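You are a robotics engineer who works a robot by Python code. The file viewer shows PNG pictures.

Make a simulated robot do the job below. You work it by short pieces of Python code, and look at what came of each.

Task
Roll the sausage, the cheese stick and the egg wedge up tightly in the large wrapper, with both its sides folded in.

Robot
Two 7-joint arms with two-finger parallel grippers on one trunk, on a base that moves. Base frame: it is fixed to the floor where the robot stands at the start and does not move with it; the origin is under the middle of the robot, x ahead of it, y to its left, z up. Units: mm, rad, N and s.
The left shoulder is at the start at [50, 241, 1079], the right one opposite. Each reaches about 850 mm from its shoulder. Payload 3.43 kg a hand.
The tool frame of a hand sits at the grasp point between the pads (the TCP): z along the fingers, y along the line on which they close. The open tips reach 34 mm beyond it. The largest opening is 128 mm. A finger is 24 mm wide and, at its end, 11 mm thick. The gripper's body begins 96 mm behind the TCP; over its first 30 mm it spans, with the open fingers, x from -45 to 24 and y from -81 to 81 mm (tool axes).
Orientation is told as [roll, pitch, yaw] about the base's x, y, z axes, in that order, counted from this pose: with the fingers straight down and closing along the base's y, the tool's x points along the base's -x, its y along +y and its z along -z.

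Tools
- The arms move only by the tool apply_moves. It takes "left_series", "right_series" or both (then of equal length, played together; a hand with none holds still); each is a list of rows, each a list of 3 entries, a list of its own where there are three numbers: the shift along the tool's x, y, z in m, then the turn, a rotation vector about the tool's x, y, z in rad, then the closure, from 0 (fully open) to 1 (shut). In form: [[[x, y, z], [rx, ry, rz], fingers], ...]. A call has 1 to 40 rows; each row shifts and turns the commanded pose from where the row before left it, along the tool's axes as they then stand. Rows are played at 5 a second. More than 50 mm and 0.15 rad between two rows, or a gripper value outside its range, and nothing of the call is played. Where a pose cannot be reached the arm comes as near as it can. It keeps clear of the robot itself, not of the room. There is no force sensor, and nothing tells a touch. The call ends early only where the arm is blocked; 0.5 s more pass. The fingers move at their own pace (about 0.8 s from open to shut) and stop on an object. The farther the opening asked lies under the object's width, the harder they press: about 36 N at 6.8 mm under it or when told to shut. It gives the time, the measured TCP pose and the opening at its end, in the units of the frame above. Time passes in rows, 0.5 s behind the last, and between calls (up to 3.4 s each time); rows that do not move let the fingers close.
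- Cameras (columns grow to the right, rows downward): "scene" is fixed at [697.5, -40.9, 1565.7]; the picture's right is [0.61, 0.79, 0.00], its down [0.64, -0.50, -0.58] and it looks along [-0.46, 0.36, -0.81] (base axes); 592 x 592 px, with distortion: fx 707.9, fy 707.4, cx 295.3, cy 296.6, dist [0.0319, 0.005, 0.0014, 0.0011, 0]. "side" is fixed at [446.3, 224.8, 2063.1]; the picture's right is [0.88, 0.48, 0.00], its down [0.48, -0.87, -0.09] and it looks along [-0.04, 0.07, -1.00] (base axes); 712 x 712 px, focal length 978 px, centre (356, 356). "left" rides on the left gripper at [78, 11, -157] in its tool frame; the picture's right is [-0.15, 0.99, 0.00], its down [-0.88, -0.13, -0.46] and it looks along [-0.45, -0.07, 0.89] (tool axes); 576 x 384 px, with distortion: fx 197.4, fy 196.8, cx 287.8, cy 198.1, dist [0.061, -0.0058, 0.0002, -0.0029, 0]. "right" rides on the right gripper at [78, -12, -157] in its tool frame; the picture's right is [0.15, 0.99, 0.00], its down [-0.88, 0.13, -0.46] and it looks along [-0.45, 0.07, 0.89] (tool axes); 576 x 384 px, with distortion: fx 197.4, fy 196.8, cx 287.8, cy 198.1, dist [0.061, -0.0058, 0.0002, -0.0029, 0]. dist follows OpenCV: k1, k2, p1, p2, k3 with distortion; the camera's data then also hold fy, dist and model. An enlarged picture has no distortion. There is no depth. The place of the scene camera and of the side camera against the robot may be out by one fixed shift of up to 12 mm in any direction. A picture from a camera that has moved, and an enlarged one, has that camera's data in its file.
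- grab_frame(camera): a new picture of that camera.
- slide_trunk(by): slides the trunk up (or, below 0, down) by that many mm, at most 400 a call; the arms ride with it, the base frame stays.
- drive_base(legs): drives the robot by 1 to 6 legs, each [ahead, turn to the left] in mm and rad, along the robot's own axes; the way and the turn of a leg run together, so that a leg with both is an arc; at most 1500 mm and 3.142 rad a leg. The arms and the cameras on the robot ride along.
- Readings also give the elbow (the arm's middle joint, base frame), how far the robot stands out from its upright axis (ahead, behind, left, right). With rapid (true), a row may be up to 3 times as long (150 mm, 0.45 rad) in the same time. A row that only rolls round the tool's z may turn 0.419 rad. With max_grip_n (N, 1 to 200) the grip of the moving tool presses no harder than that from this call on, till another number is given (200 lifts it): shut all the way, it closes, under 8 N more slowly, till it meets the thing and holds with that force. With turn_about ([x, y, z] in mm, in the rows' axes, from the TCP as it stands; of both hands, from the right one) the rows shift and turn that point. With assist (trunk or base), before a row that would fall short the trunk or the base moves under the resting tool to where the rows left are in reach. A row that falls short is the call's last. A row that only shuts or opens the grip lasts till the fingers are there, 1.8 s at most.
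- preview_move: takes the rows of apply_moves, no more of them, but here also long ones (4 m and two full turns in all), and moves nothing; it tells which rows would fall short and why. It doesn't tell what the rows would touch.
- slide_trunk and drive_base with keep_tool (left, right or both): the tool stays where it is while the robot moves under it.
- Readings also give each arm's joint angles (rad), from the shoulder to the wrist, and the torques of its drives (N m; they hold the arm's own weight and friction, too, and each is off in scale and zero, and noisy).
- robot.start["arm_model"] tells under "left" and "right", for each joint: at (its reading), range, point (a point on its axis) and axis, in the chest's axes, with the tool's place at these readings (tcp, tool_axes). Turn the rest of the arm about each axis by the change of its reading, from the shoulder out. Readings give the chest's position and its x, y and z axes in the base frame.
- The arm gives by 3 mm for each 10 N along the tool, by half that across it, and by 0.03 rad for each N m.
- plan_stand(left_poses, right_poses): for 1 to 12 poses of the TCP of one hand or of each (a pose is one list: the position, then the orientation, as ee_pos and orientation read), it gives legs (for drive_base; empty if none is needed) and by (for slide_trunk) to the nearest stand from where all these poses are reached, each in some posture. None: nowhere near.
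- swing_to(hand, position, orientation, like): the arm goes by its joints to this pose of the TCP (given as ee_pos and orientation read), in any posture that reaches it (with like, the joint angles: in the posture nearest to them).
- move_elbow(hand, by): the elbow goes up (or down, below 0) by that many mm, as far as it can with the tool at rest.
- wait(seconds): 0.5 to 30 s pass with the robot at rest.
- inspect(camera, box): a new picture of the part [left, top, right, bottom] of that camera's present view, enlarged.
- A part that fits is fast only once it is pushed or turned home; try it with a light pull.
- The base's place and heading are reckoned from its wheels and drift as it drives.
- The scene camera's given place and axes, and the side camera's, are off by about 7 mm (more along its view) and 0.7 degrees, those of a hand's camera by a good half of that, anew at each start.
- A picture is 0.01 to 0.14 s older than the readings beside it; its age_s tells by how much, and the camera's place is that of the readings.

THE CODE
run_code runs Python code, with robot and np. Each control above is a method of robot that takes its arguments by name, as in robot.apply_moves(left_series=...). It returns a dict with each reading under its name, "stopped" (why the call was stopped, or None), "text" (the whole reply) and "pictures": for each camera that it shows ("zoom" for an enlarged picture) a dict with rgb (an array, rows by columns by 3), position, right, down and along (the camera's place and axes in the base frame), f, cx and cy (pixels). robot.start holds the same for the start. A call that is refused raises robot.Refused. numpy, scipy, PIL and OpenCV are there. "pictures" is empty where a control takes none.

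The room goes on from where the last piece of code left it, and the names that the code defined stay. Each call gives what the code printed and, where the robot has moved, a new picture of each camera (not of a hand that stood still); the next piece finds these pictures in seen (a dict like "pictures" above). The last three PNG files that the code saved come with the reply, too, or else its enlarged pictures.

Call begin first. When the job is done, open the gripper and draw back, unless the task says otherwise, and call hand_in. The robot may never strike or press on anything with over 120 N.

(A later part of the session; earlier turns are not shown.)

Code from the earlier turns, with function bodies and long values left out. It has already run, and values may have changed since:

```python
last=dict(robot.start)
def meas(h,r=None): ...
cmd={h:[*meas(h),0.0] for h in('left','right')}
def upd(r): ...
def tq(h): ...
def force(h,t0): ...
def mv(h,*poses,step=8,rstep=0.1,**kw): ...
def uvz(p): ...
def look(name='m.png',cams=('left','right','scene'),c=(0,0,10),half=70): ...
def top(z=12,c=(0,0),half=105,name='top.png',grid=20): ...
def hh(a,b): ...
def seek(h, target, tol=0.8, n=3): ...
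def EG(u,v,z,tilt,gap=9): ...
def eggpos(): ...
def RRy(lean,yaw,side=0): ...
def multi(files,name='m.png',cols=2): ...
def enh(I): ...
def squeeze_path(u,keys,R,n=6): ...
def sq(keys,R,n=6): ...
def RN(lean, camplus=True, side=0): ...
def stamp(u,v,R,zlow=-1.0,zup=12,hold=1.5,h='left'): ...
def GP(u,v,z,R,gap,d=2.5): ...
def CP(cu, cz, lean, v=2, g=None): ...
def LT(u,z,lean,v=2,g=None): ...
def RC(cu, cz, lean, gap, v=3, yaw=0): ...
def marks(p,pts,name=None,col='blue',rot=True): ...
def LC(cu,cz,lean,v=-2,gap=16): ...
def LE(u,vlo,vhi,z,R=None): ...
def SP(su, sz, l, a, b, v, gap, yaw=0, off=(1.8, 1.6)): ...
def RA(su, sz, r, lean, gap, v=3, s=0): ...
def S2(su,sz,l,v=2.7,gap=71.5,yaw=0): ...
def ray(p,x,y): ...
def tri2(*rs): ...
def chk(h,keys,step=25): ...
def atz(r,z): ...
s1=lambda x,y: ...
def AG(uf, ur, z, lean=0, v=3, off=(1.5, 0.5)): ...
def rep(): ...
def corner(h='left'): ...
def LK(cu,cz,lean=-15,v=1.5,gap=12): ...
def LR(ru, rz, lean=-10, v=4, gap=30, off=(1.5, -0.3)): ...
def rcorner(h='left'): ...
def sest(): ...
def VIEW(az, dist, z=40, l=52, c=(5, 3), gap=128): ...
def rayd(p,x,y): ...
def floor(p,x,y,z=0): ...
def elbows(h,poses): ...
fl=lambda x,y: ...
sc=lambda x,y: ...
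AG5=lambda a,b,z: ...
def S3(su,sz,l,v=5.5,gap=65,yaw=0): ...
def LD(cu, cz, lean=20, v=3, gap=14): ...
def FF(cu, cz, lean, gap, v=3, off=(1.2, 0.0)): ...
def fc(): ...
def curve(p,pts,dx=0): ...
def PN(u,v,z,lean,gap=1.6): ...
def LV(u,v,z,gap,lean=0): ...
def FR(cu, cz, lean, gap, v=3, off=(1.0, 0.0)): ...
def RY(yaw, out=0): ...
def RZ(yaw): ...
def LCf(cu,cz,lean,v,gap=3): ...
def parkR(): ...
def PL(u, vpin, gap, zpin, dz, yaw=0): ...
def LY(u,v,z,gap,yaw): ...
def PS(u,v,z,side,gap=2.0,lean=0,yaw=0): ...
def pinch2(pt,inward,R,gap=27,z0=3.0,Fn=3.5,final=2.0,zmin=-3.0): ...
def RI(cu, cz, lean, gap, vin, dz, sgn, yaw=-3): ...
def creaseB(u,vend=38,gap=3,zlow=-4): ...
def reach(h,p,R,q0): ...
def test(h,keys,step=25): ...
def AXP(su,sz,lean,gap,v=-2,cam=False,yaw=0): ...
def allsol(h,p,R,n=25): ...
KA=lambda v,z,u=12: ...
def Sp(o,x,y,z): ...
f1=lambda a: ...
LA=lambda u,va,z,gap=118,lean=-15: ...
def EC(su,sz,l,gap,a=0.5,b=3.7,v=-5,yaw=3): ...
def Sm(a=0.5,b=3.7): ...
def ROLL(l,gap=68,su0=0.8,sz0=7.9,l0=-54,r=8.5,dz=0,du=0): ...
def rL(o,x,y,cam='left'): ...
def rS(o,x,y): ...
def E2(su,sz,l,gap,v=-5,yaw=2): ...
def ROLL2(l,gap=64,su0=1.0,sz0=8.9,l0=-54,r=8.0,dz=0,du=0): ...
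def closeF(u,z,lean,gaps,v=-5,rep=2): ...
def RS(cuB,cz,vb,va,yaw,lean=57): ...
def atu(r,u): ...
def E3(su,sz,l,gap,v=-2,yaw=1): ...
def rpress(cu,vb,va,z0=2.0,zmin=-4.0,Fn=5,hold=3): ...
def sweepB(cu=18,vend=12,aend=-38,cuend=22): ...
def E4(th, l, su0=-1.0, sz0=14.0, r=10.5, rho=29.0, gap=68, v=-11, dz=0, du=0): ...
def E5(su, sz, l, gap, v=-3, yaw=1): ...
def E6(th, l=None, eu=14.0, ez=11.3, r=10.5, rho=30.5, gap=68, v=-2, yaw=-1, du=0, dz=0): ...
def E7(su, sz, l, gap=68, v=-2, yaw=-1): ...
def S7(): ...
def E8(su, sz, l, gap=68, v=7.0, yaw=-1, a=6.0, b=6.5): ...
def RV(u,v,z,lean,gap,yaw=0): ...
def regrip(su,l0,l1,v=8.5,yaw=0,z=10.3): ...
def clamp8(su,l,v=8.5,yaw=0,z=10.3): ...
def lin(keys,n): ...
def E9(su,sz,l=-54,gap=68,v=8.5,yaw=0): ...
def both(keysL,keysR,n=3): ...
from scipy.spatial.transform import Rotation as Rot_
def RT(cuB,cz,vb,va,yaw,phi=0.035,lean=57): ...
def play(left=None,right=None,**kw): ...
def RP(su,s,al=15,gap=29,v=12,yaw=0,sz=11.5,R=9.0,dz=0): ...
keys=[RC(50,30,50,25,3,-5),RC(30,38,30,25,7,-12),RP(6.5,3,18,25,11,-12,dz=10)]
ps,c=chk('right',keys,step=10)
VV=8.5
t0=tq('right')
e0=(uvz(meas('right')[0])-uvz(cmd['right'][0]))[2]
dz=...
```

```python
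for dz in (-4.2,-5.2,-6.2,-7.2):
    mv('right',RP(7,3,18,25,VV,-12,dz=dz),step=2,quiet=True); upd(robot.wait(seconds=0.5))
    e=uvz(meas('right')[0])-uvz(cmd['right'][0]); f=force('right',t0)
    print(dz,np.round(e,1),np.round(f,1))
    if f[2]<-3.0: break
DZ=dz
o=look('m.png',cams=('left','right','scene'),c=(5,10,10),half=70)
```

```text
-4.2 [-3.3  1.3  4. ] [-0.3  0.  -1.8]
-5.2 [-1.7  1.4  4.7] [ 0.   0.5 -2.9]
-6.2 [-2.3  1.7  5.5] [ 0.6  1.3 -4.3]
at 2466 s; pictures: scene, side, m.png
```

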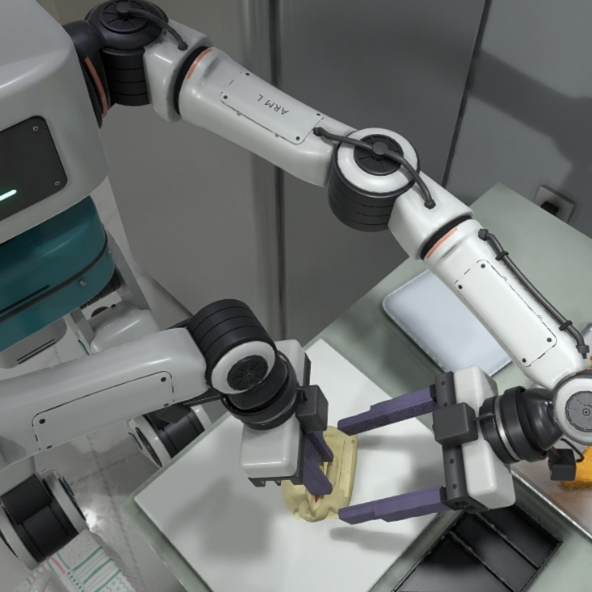

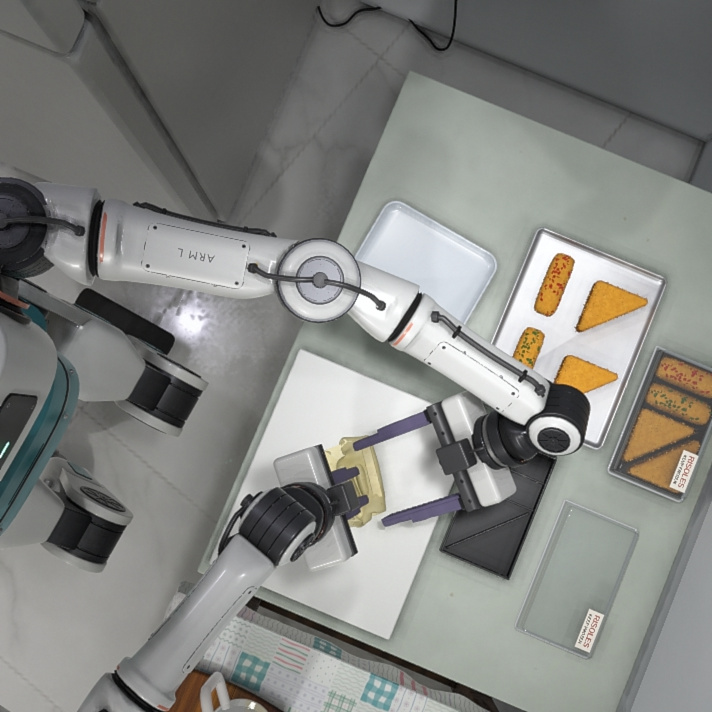

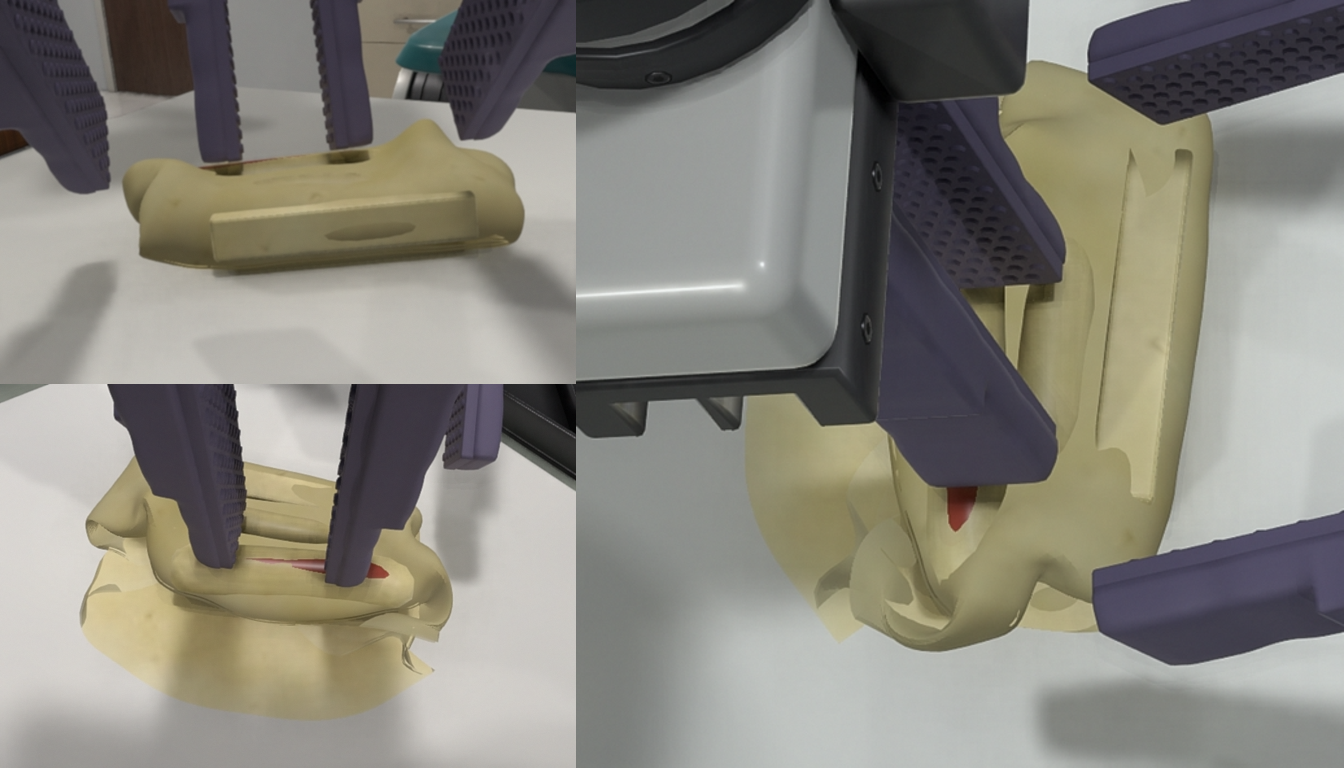

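```python
def roll(su0,v0,s0,d0,d1,yaw,dz,al=18,gap=25,n=None,k=1.0,**kw):
    y=np.radians(yaw); n=n or max(2,int(abs(d1-d0)/1.0))
    ps=[RP(su0+d*np.cos(y),s0+k*d,al,gap,v0+d*np.sin(y),yaw,dz=dz) for d in np.linspace(d0,d1,n+1)[1:]]
    play(right=ps,quiet=True,minhh=4); upd(robot.wait(seconds=0.5))
    print(np.round(uvz(meas('right')[0])-uvz(cmd['right'][0]),1),np.round(force('right',t0),1))
roll(7,VV,3,0,8,-12,-5.8)
o=look('m.png',cams=('left','right','scene'),c=(10,10,10),half=70)
top(z=12,c=(5,5),half=80,name='top.png',grid=20)
```

```text
[-2.1  0.9  6.2] [ 0.1  0.3 -4. ]
at 2471 s; pictures: scene, right, side, m.png, top.png
```

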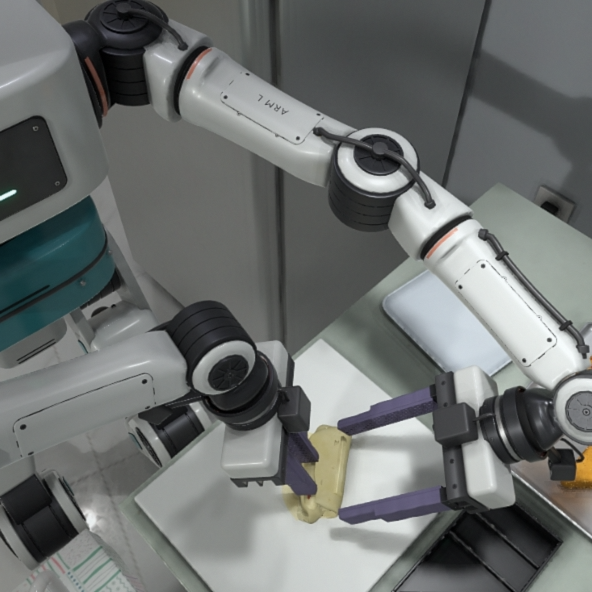

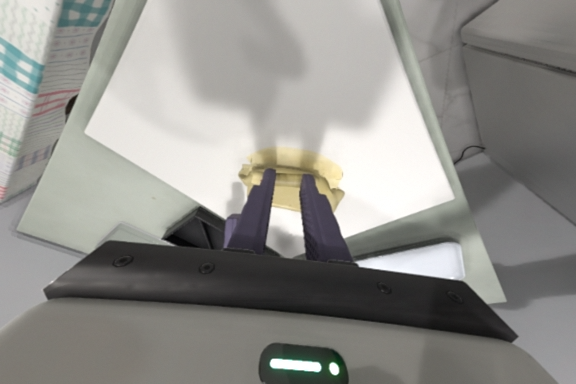

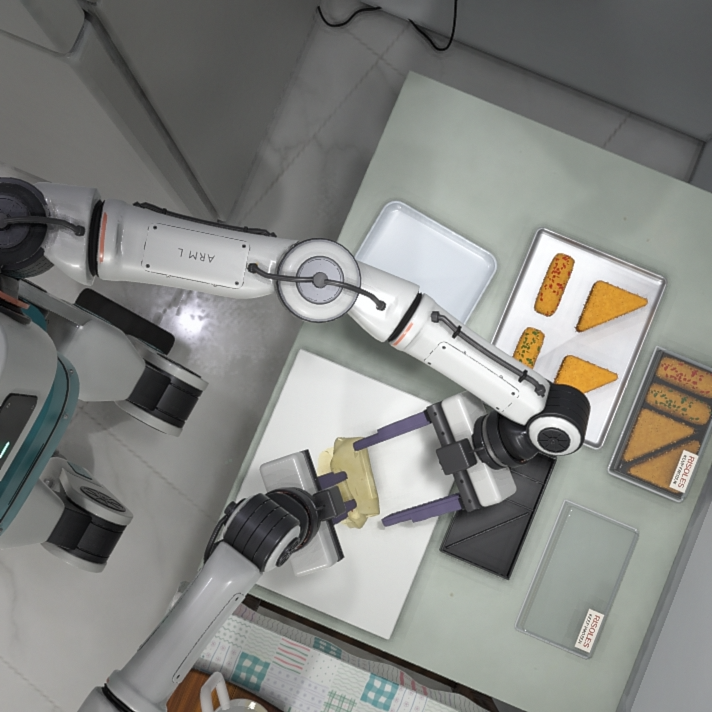

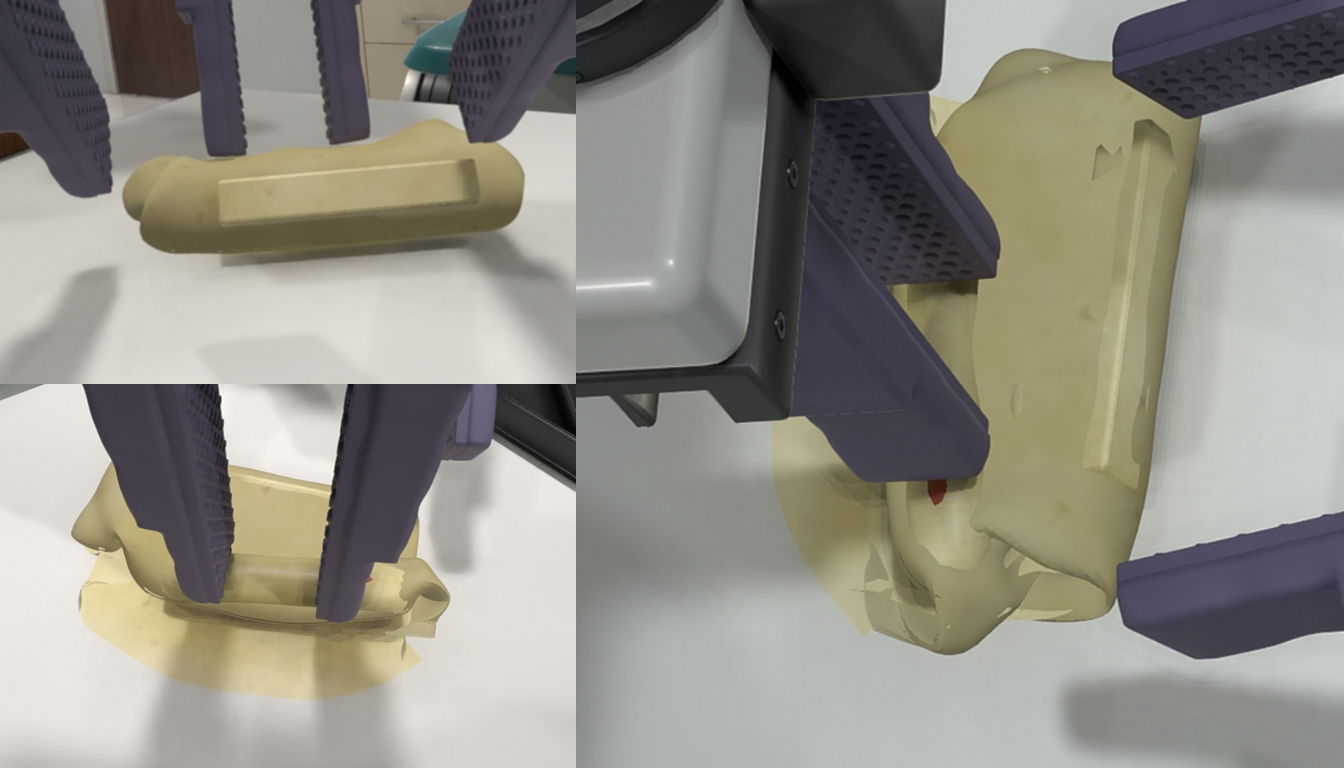

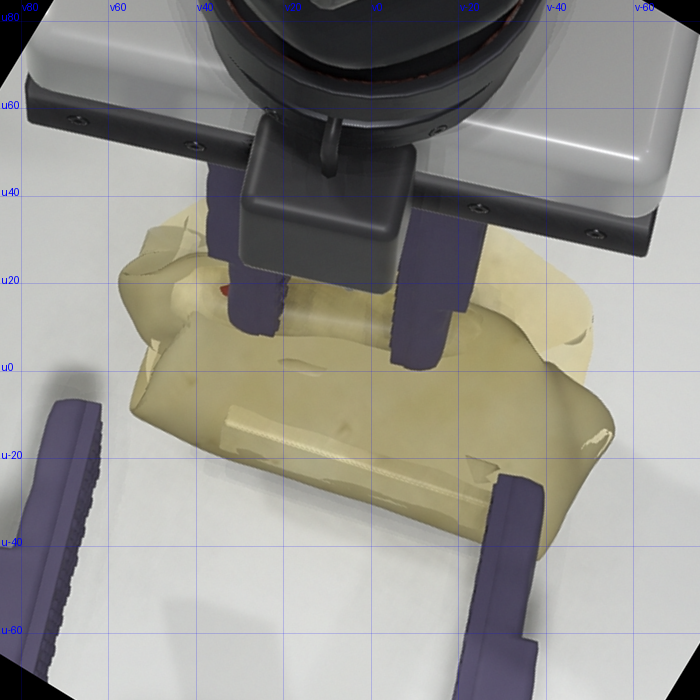

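```python
roll(7,VV,3,8,13,-12,-5.8)
o=look('m.png',cams=('left','right','scene'),c=(10,10,10),half=70)
top(z=12,c=(5,5),half=80,name='top.png',grid=20)
```

```text
[-1.7  1.8  4.2] [-0.7  0.4 -3.7]
at 2473 s; pictures: scene, right, side, m.png, top.png
```

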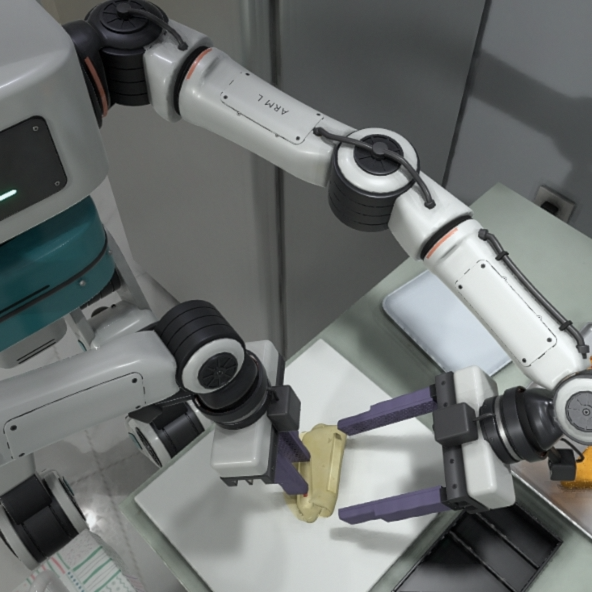

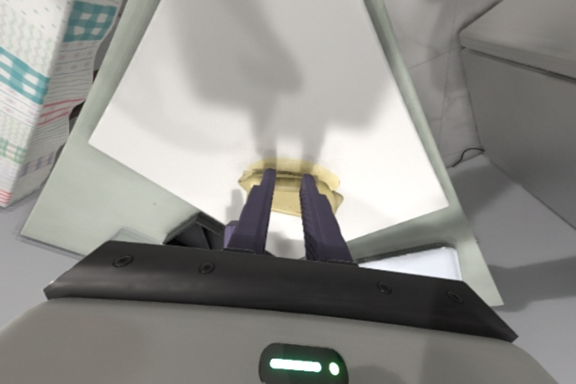

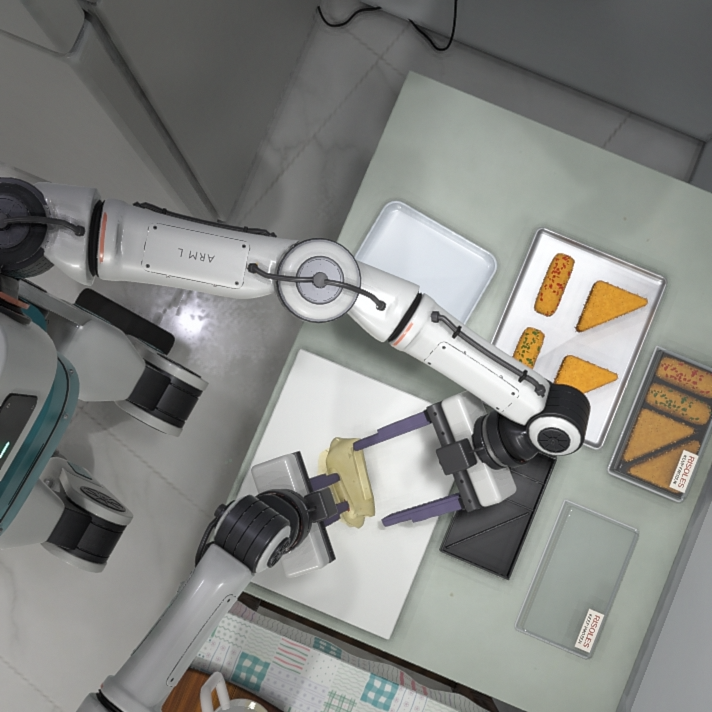

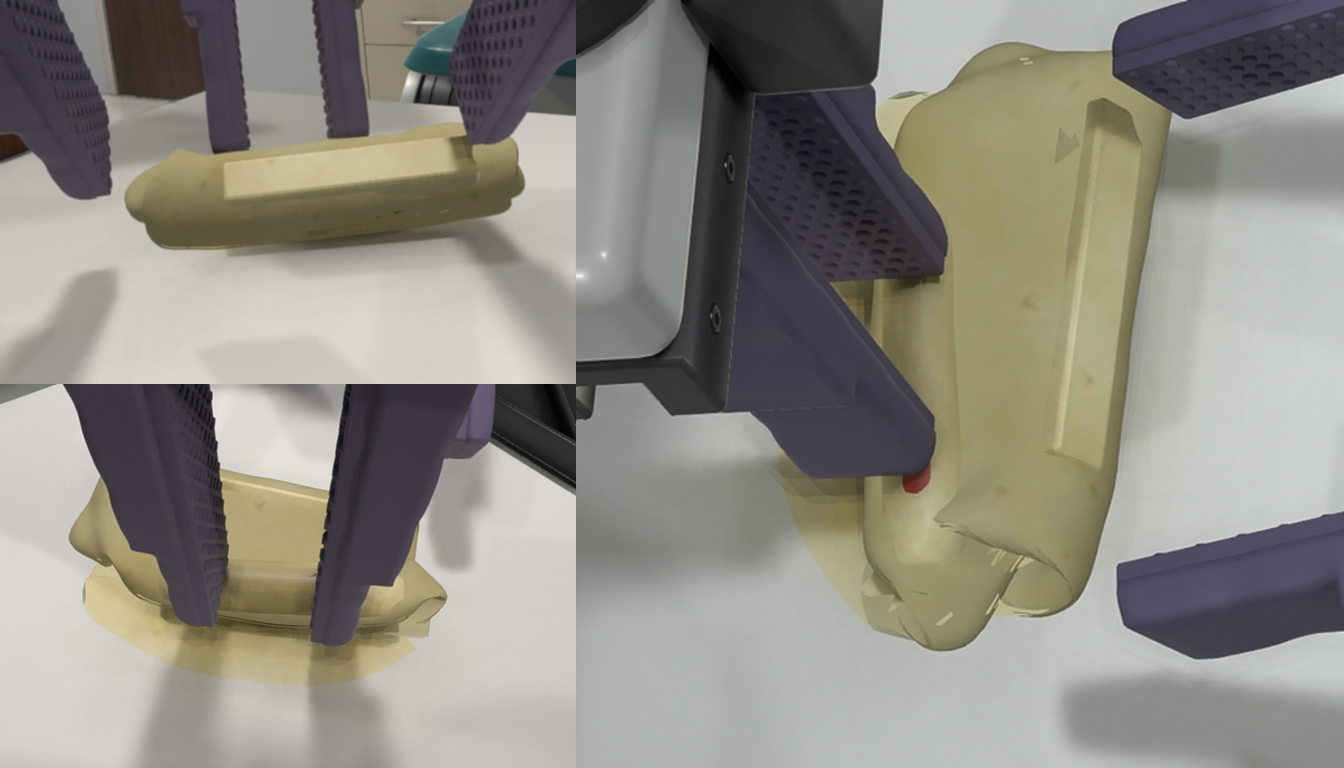

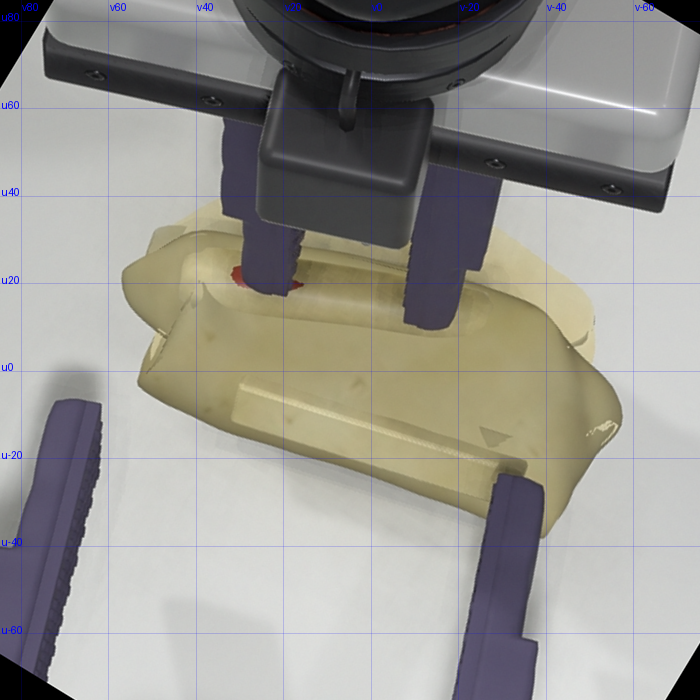

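```python
print('cheese B top edge',tri2(rL(o,224,164,'left'),rS(o,1054,452)))
print('cheese B rear edge',tri2(rL(o,227,198,'left'),rS(o,1102,466)))
print('cheese A top edge',tri2(rL(o,460,137,'left'),rS(o,1100,101)))
print('cheese A rear edge',tri2(rL(o,474,172,'left'),rS(o,1141,148)))
print('red',np.round(atz(rS(o,916,478),18),1))
o2=look('m2.png',cams=('left','right','scene'),c=(5,40,10),half=32)
```

```text
cheese B top edge (array([-2.9, 30.2, 26.2]), [0.0, 0.0])
cheese B rear edge (array([-11.5,  31.8,  19.6]), [0.1, 0.1])
cheese A top edge (array([-22.3, -32.6,  27.9]), [1.1, 1.1])
cheese A rear edge (array([-30.2, -29. ,  19.6]), [1.9, 1.9])
red [21.4 28.4 18. ]
at 2473 s; pictures: m2.png
```

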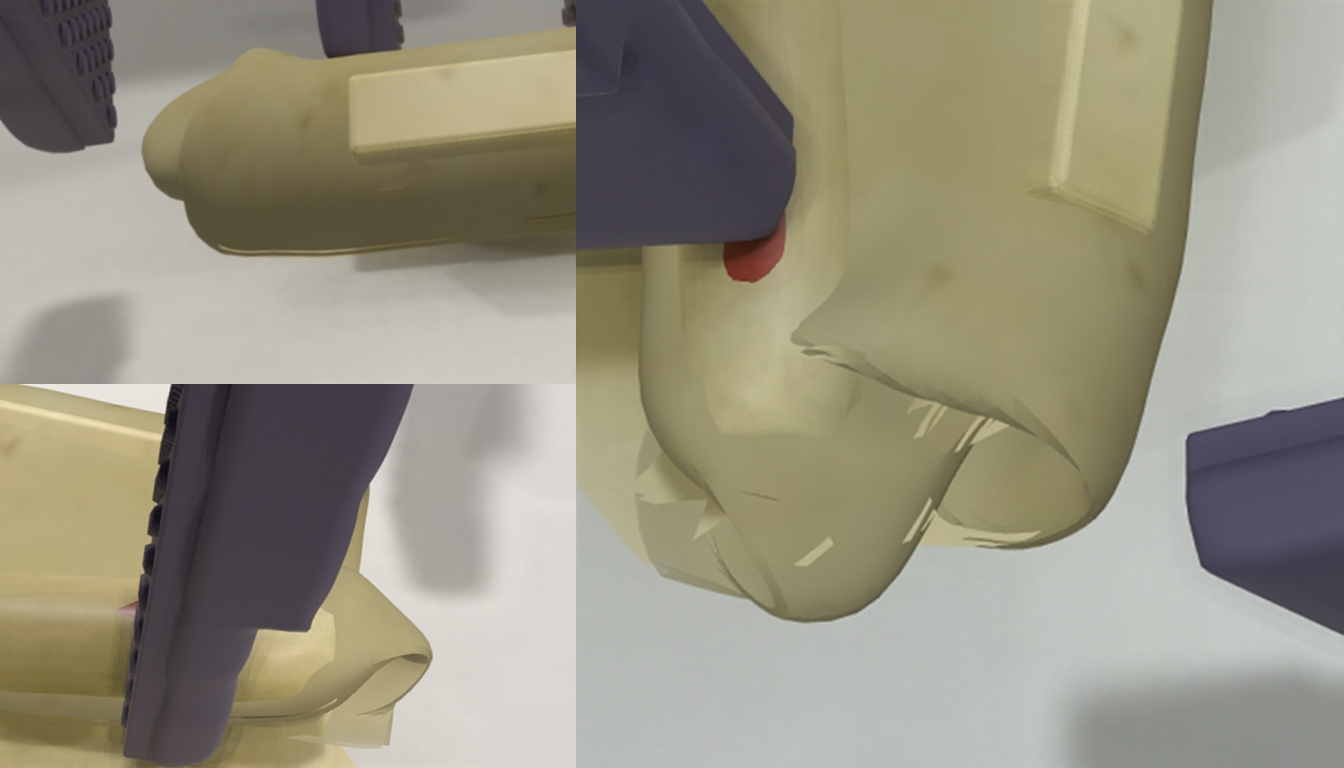

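```python
def LF(u,z,v,yaw,l=-52,gap=24,s=7):
    # point s mm up the tip face from its low (rear) corner is placed at (u,v,z), with the usual measured offsets removed
    return E8(u+0.5,z+1-2.3,l,gap,v-3,yaw,a=0,b=12-s)
p=LF(-21,19.6,0,-17); Rm=p[1]; tipc=p[0]+Rm[:,2]*34
print(np.round(uvz(tipc),1),np.round(uvz(tipc+12*Rm[:,0]),1),np.round(uvz(tipc-12*Rm[:,0]),1))
for l in (-52,-48):
  for u,z,y in ((-32,21,-17),(-22,19.6,-17),(-12,24,-14),(-2,28,-11)):
    p=LF(u,z,0-0.25*(u+21),y,l)
    print(l,u,round(float(hh(p,cmd['right'])),1),end=' | ')
  print()
keys=[E8(-30,40,-50,24,5,-12),LF(-34,30,3,-16,-48),LF(-30,20,2,-17,-48),LF(-22,19.6,0,-17,-50),LF(-2,28,-4,-11,-52)]
ps,c=chk('left',keys,step=8); print(c)
def prev(h,ps):
    try:
        rows=[]; p0,R0_=cmd[h][0],cmd[h][1]
        for p,Rm,g in ps:
            rows.append([list(R0_.T@(p-p0)/1000),list(Rot_.from_matrix(R0_.T@Rm).as_rotvec()),float(g)]); p0,R0_=p,Rm
        return robot.preview_move(**{h+'_series':rows[:40]})['text'][:400]
    except Exception as e: return 'ERR '+str(e)
print(len(ps),prev('left',ps))
```

```text
[-18.1  -3.9  21.2] [-25.1  -1.7  11.8] [-11.   -6.1  30.7]
-52 -32 35.8 | -52 -22 25.8 | -52 -12 18.6 | -52 -2 10.5 | 
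-48 -32 34.7 | -48 -22 24.7 | -48 -12 17.5 | -48 -2 9.6 | 
(382, 11, 263, 53)
10 every row is in reach
at 2473 s; pictures: scene, side
```

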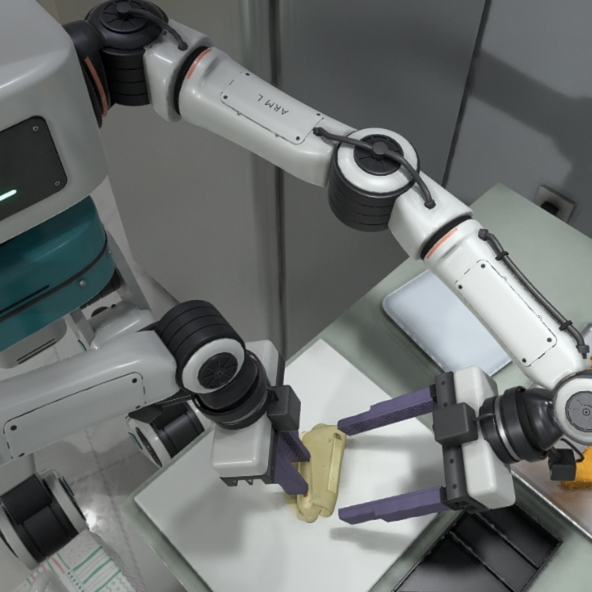

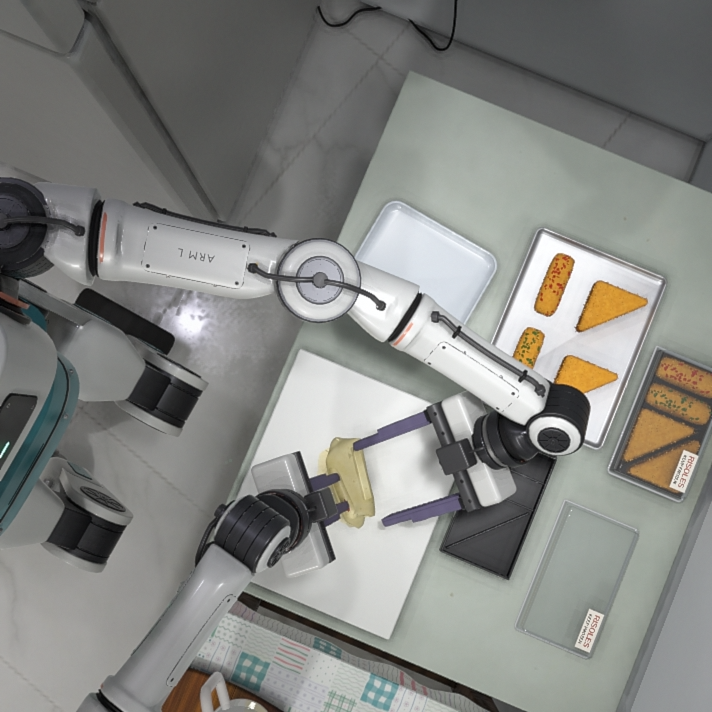

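```python
mv('left',E8(-30,50,-50,88,14,-10),step=4,quiet=True)
mv('left',E8(-34,50,-48,24,5,-14),step=4,quiet=True); upd(robot.wait(seconds=1.2))
ps,c=chk('left',[LF(-33,32,3,-17,-48),LF(-30,20,2,-17,-48),LF(-26,19.6,1,-17,-50)],step=4); print(c)
play(left=ps,quiet=True); upd(robot.wait(seconds=0.5))
print(np.round(uvz(meas('left')[0])-uvz(cmd['left'][0]),1),last['left_finger_gap'])
o=look('m.png',cams=('left','right','scene'),c=(5,5,12),half=70)
top(z=12,c=(5,0),half=80,name='top.png',grid=20)
```

```text
(377, 29, 282, 53)
[1.3 2.8 2.6] 25.2
at 2481 s; pictures: scene, left, side, m.png, top.png
```

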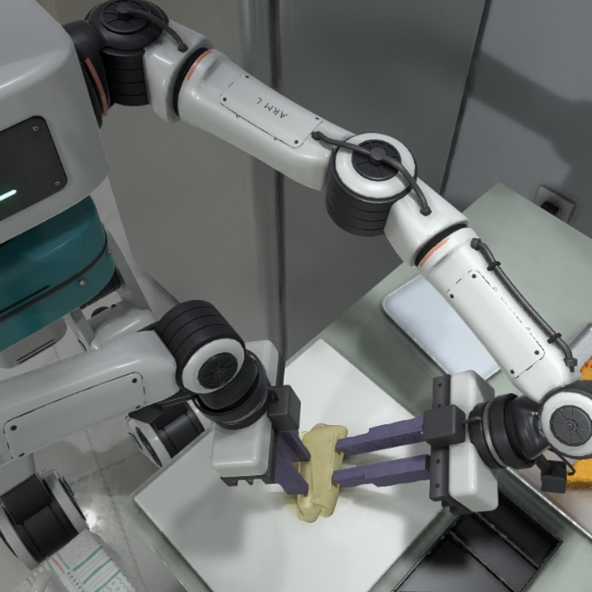

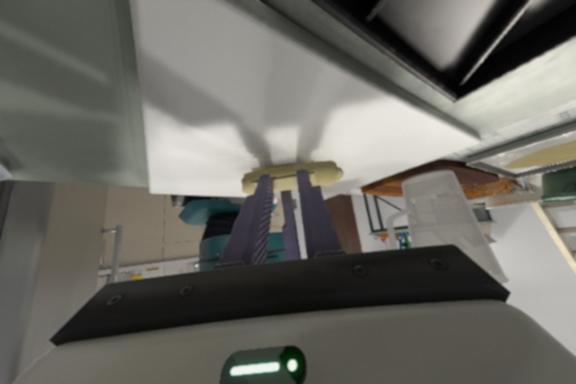

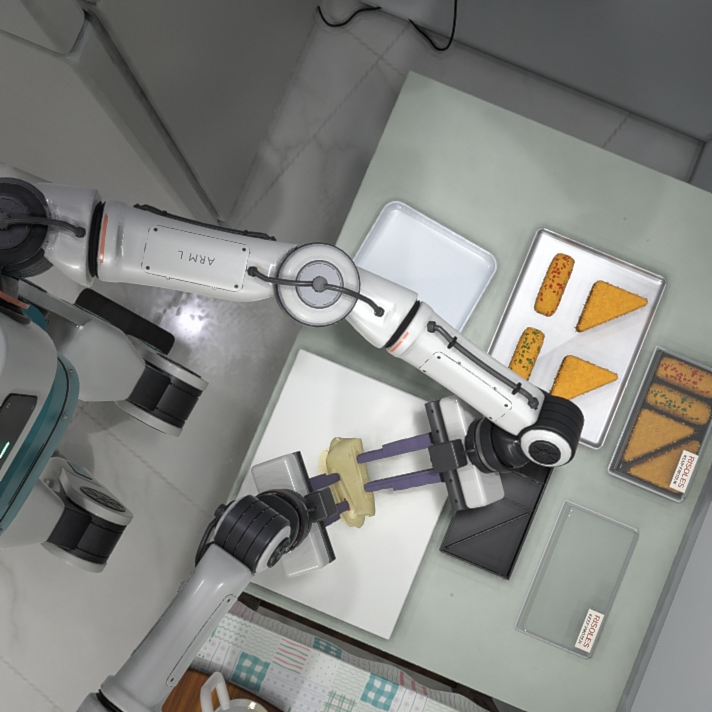

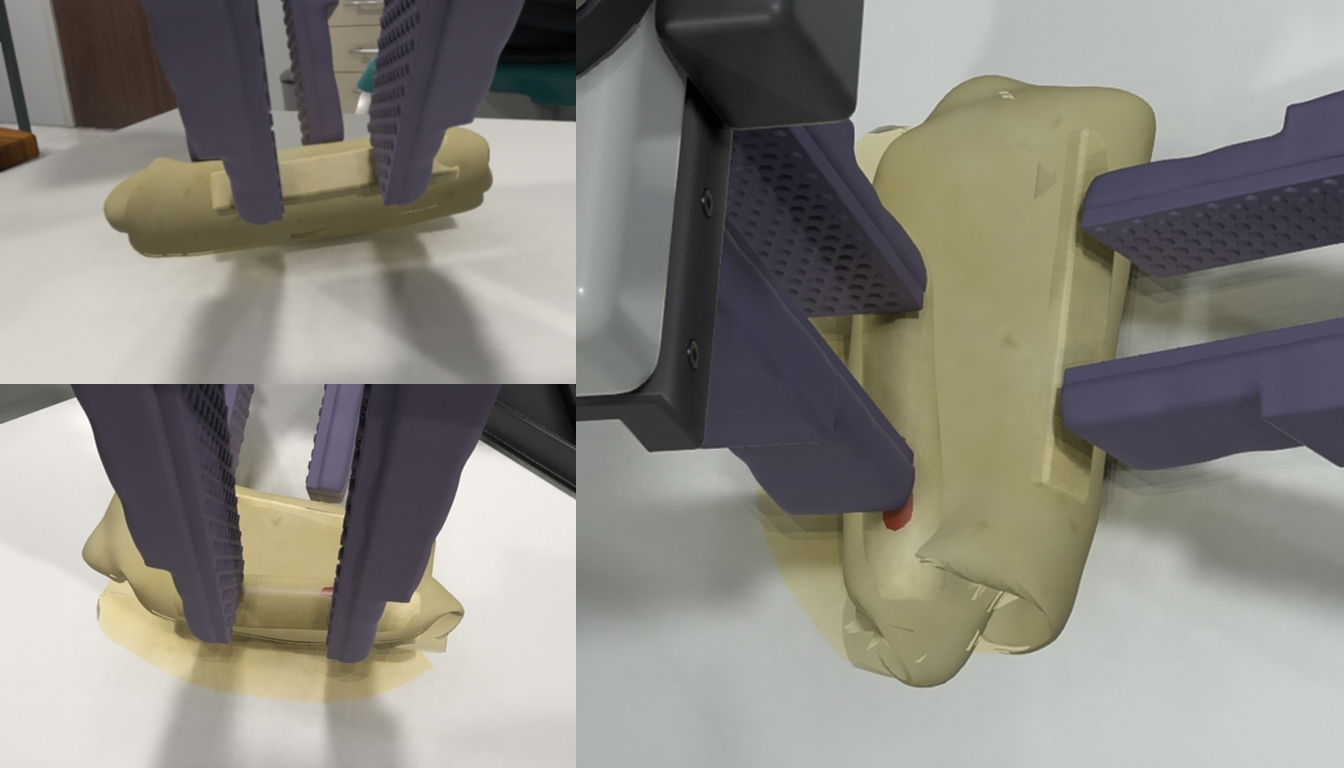

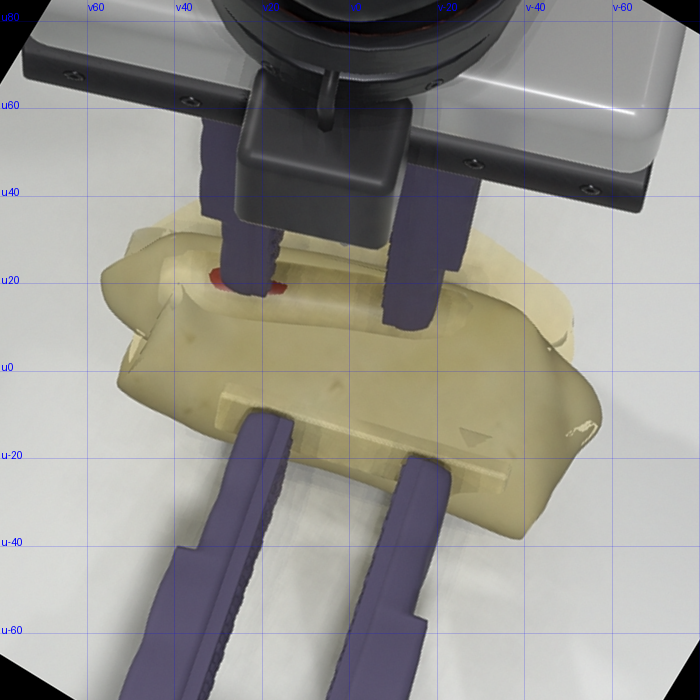

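```python
t0L=tq('left')
K=lin([(-26,19.6,1,-17,-50),(-22,20,0,-17,-50),(-13,24.5,-2.5,-15,-50)],12)
play(left=[LF(*k) for k in K],quiet=True,minhh=6); upd(robot.wait(seconds=0.5))
print(np.round(uvz(meas('left')[0])-uvz(cmd['left'][0]),1),np.round(force('left',t0L),1),np.round(force('right',t0),1))
o=look('m.png',cams=('left','right','scene'),c=(5,5,12),half=70)
top(z=12,c=(5,0),half=80,name='top.png',grid=20)
```

```text
[-0.5  2.2  3.5] [-0.1 -2.4 -0.8] [ 0.   1.1 -4.4]
at 2487 s; pictures: scene, left, side, m.png, top.png
```

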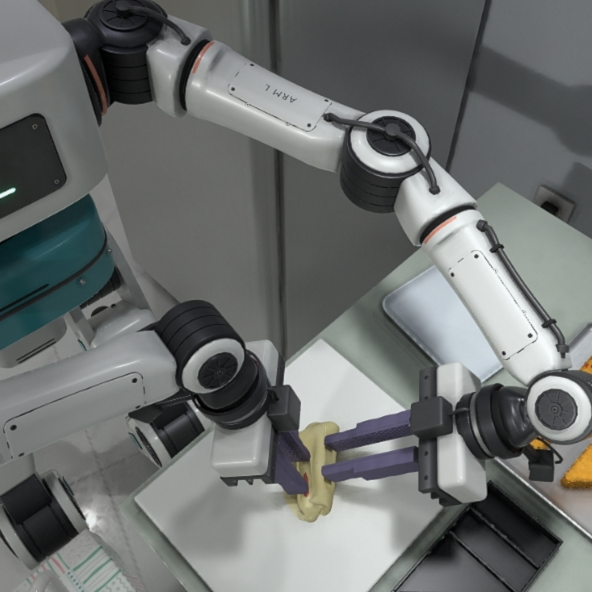

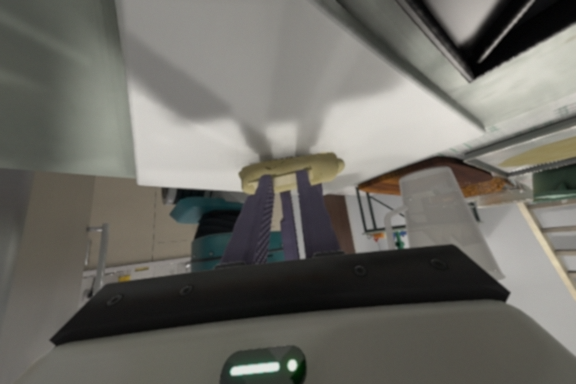

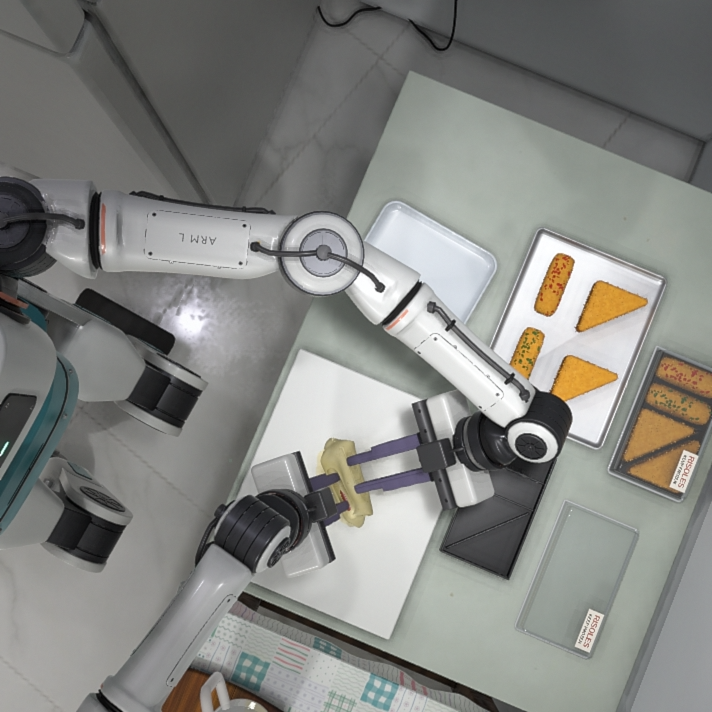

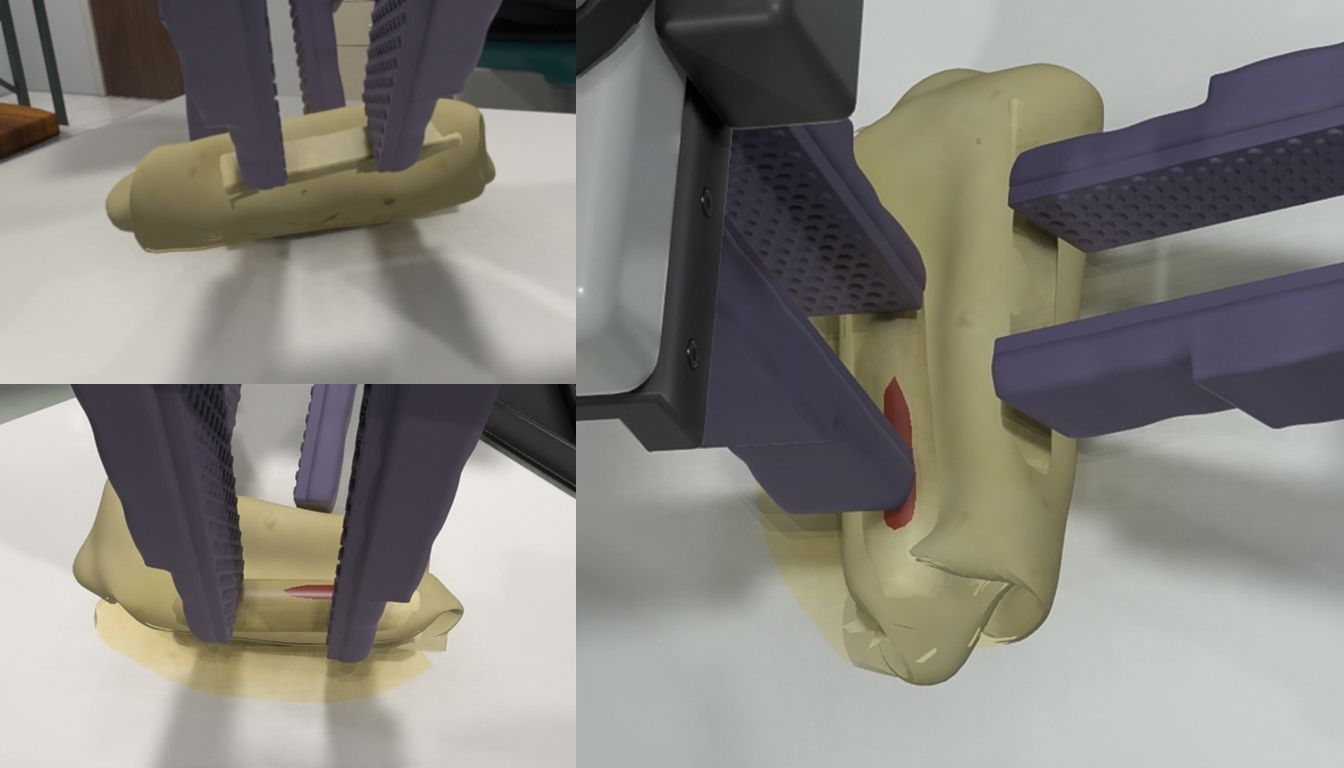

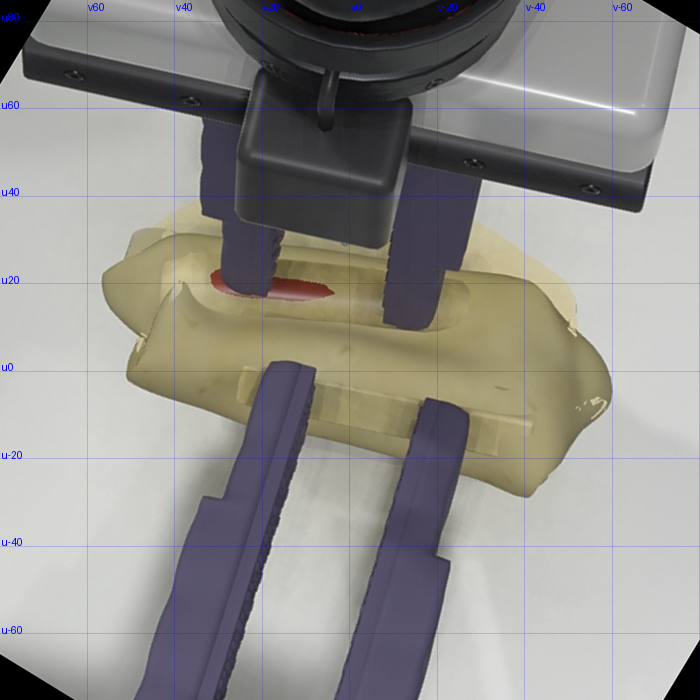

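```python
K=lin([(-13,24.5,-2.5,-15,-50),(-9,27,0,-11,-50),(-4.5,29,3,-8,-50)],12)
print([round(float(hh(LF(*k),cmd['right'])),1) for k in K])
play(left=[LF(*k) for k in K],quiet=True,minhh=5); upd(robot.wait(seconds=0.5))
print(np.round(uvz(meas('left')[0])-uvz(cmd['left'][0]),1),np.round(force('left',t0L),1),np.round(force('right',t0),1))
o=look('m.png',cams=('left','right','scene'),c=(5,5,12),half=70)
top(z=12,c=(5,0),half=80,name='top.png',grid=20)
```

```text
[18.5, 18.2, 17.9, 17.6, 17.1, 16.5, 15.9, 15.3, 14.7, 14.1, 13.5, 12.6]
[-0.4  2.4  2.1] [ 0.4 -1.7  0.5] [-0.5  0.5 -3.7]
at 2498 s; pictures: scene, left, side, m.png, top.png
```

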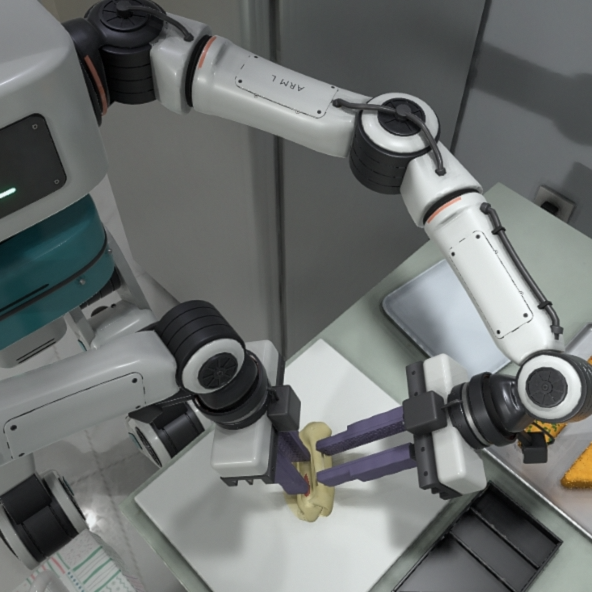

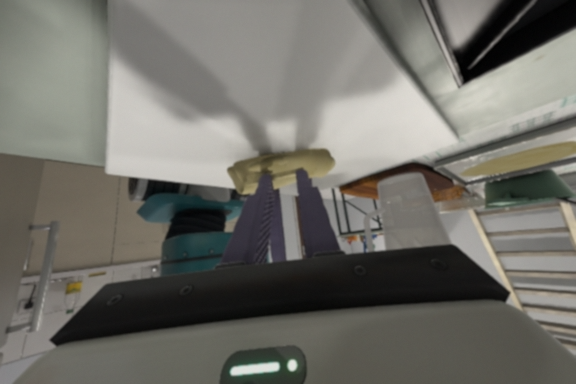

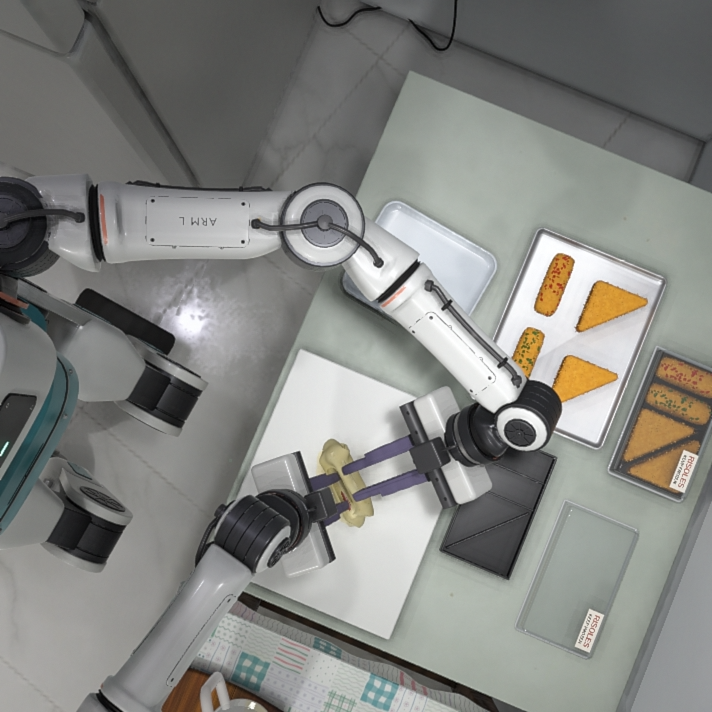

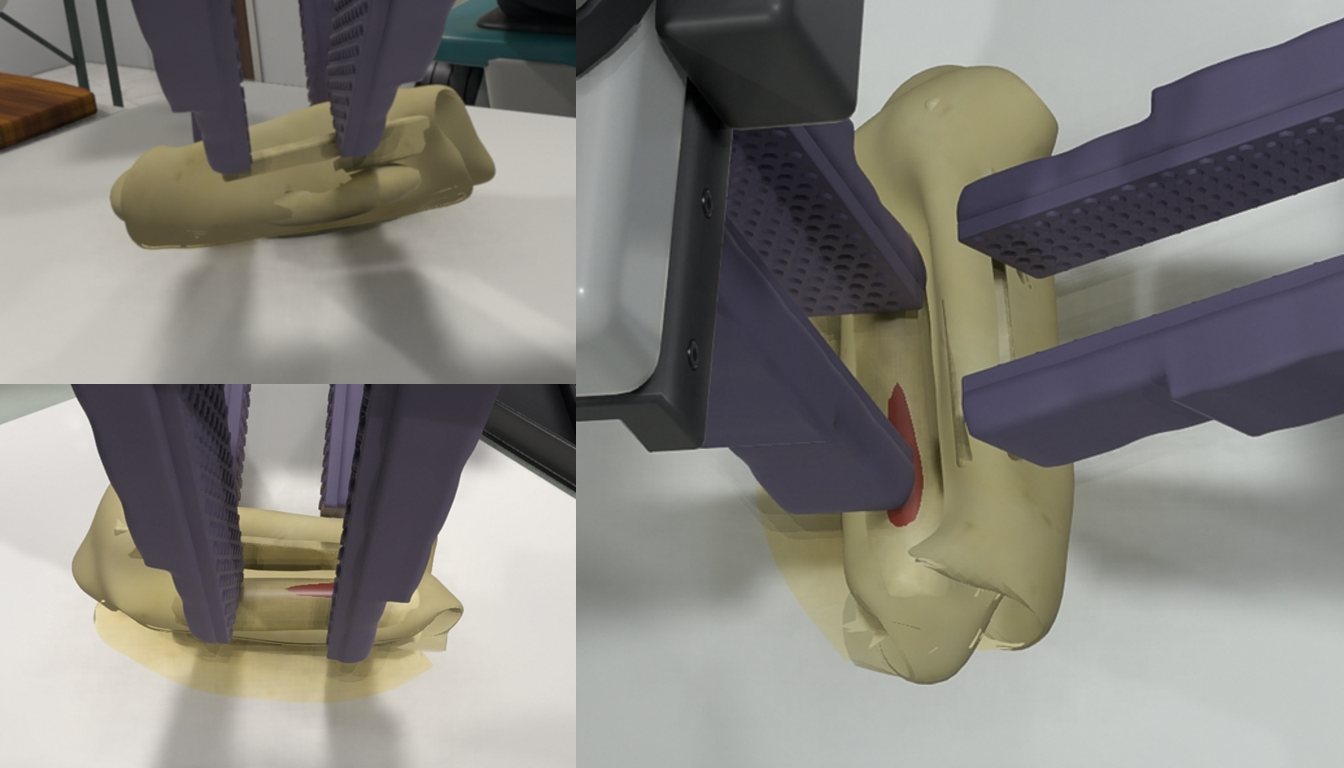

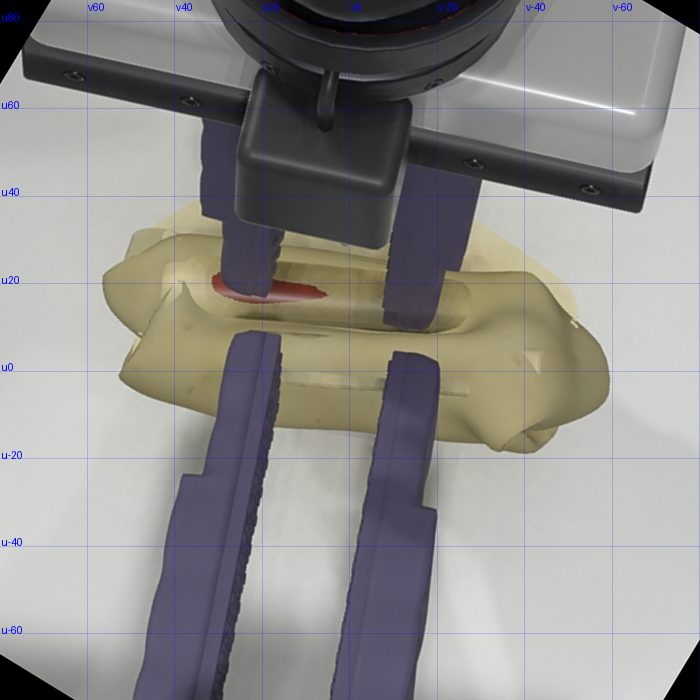

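```python
o2=look('m2.png',cams=('left','right','scene'),c=(0,-42,18),half=32)
o3=look('m3.png',cams=('left','right','scene'),c=(8,38,14),half=32)
```

```text
at 2499 s; pictures: m2.png, m3.png
```

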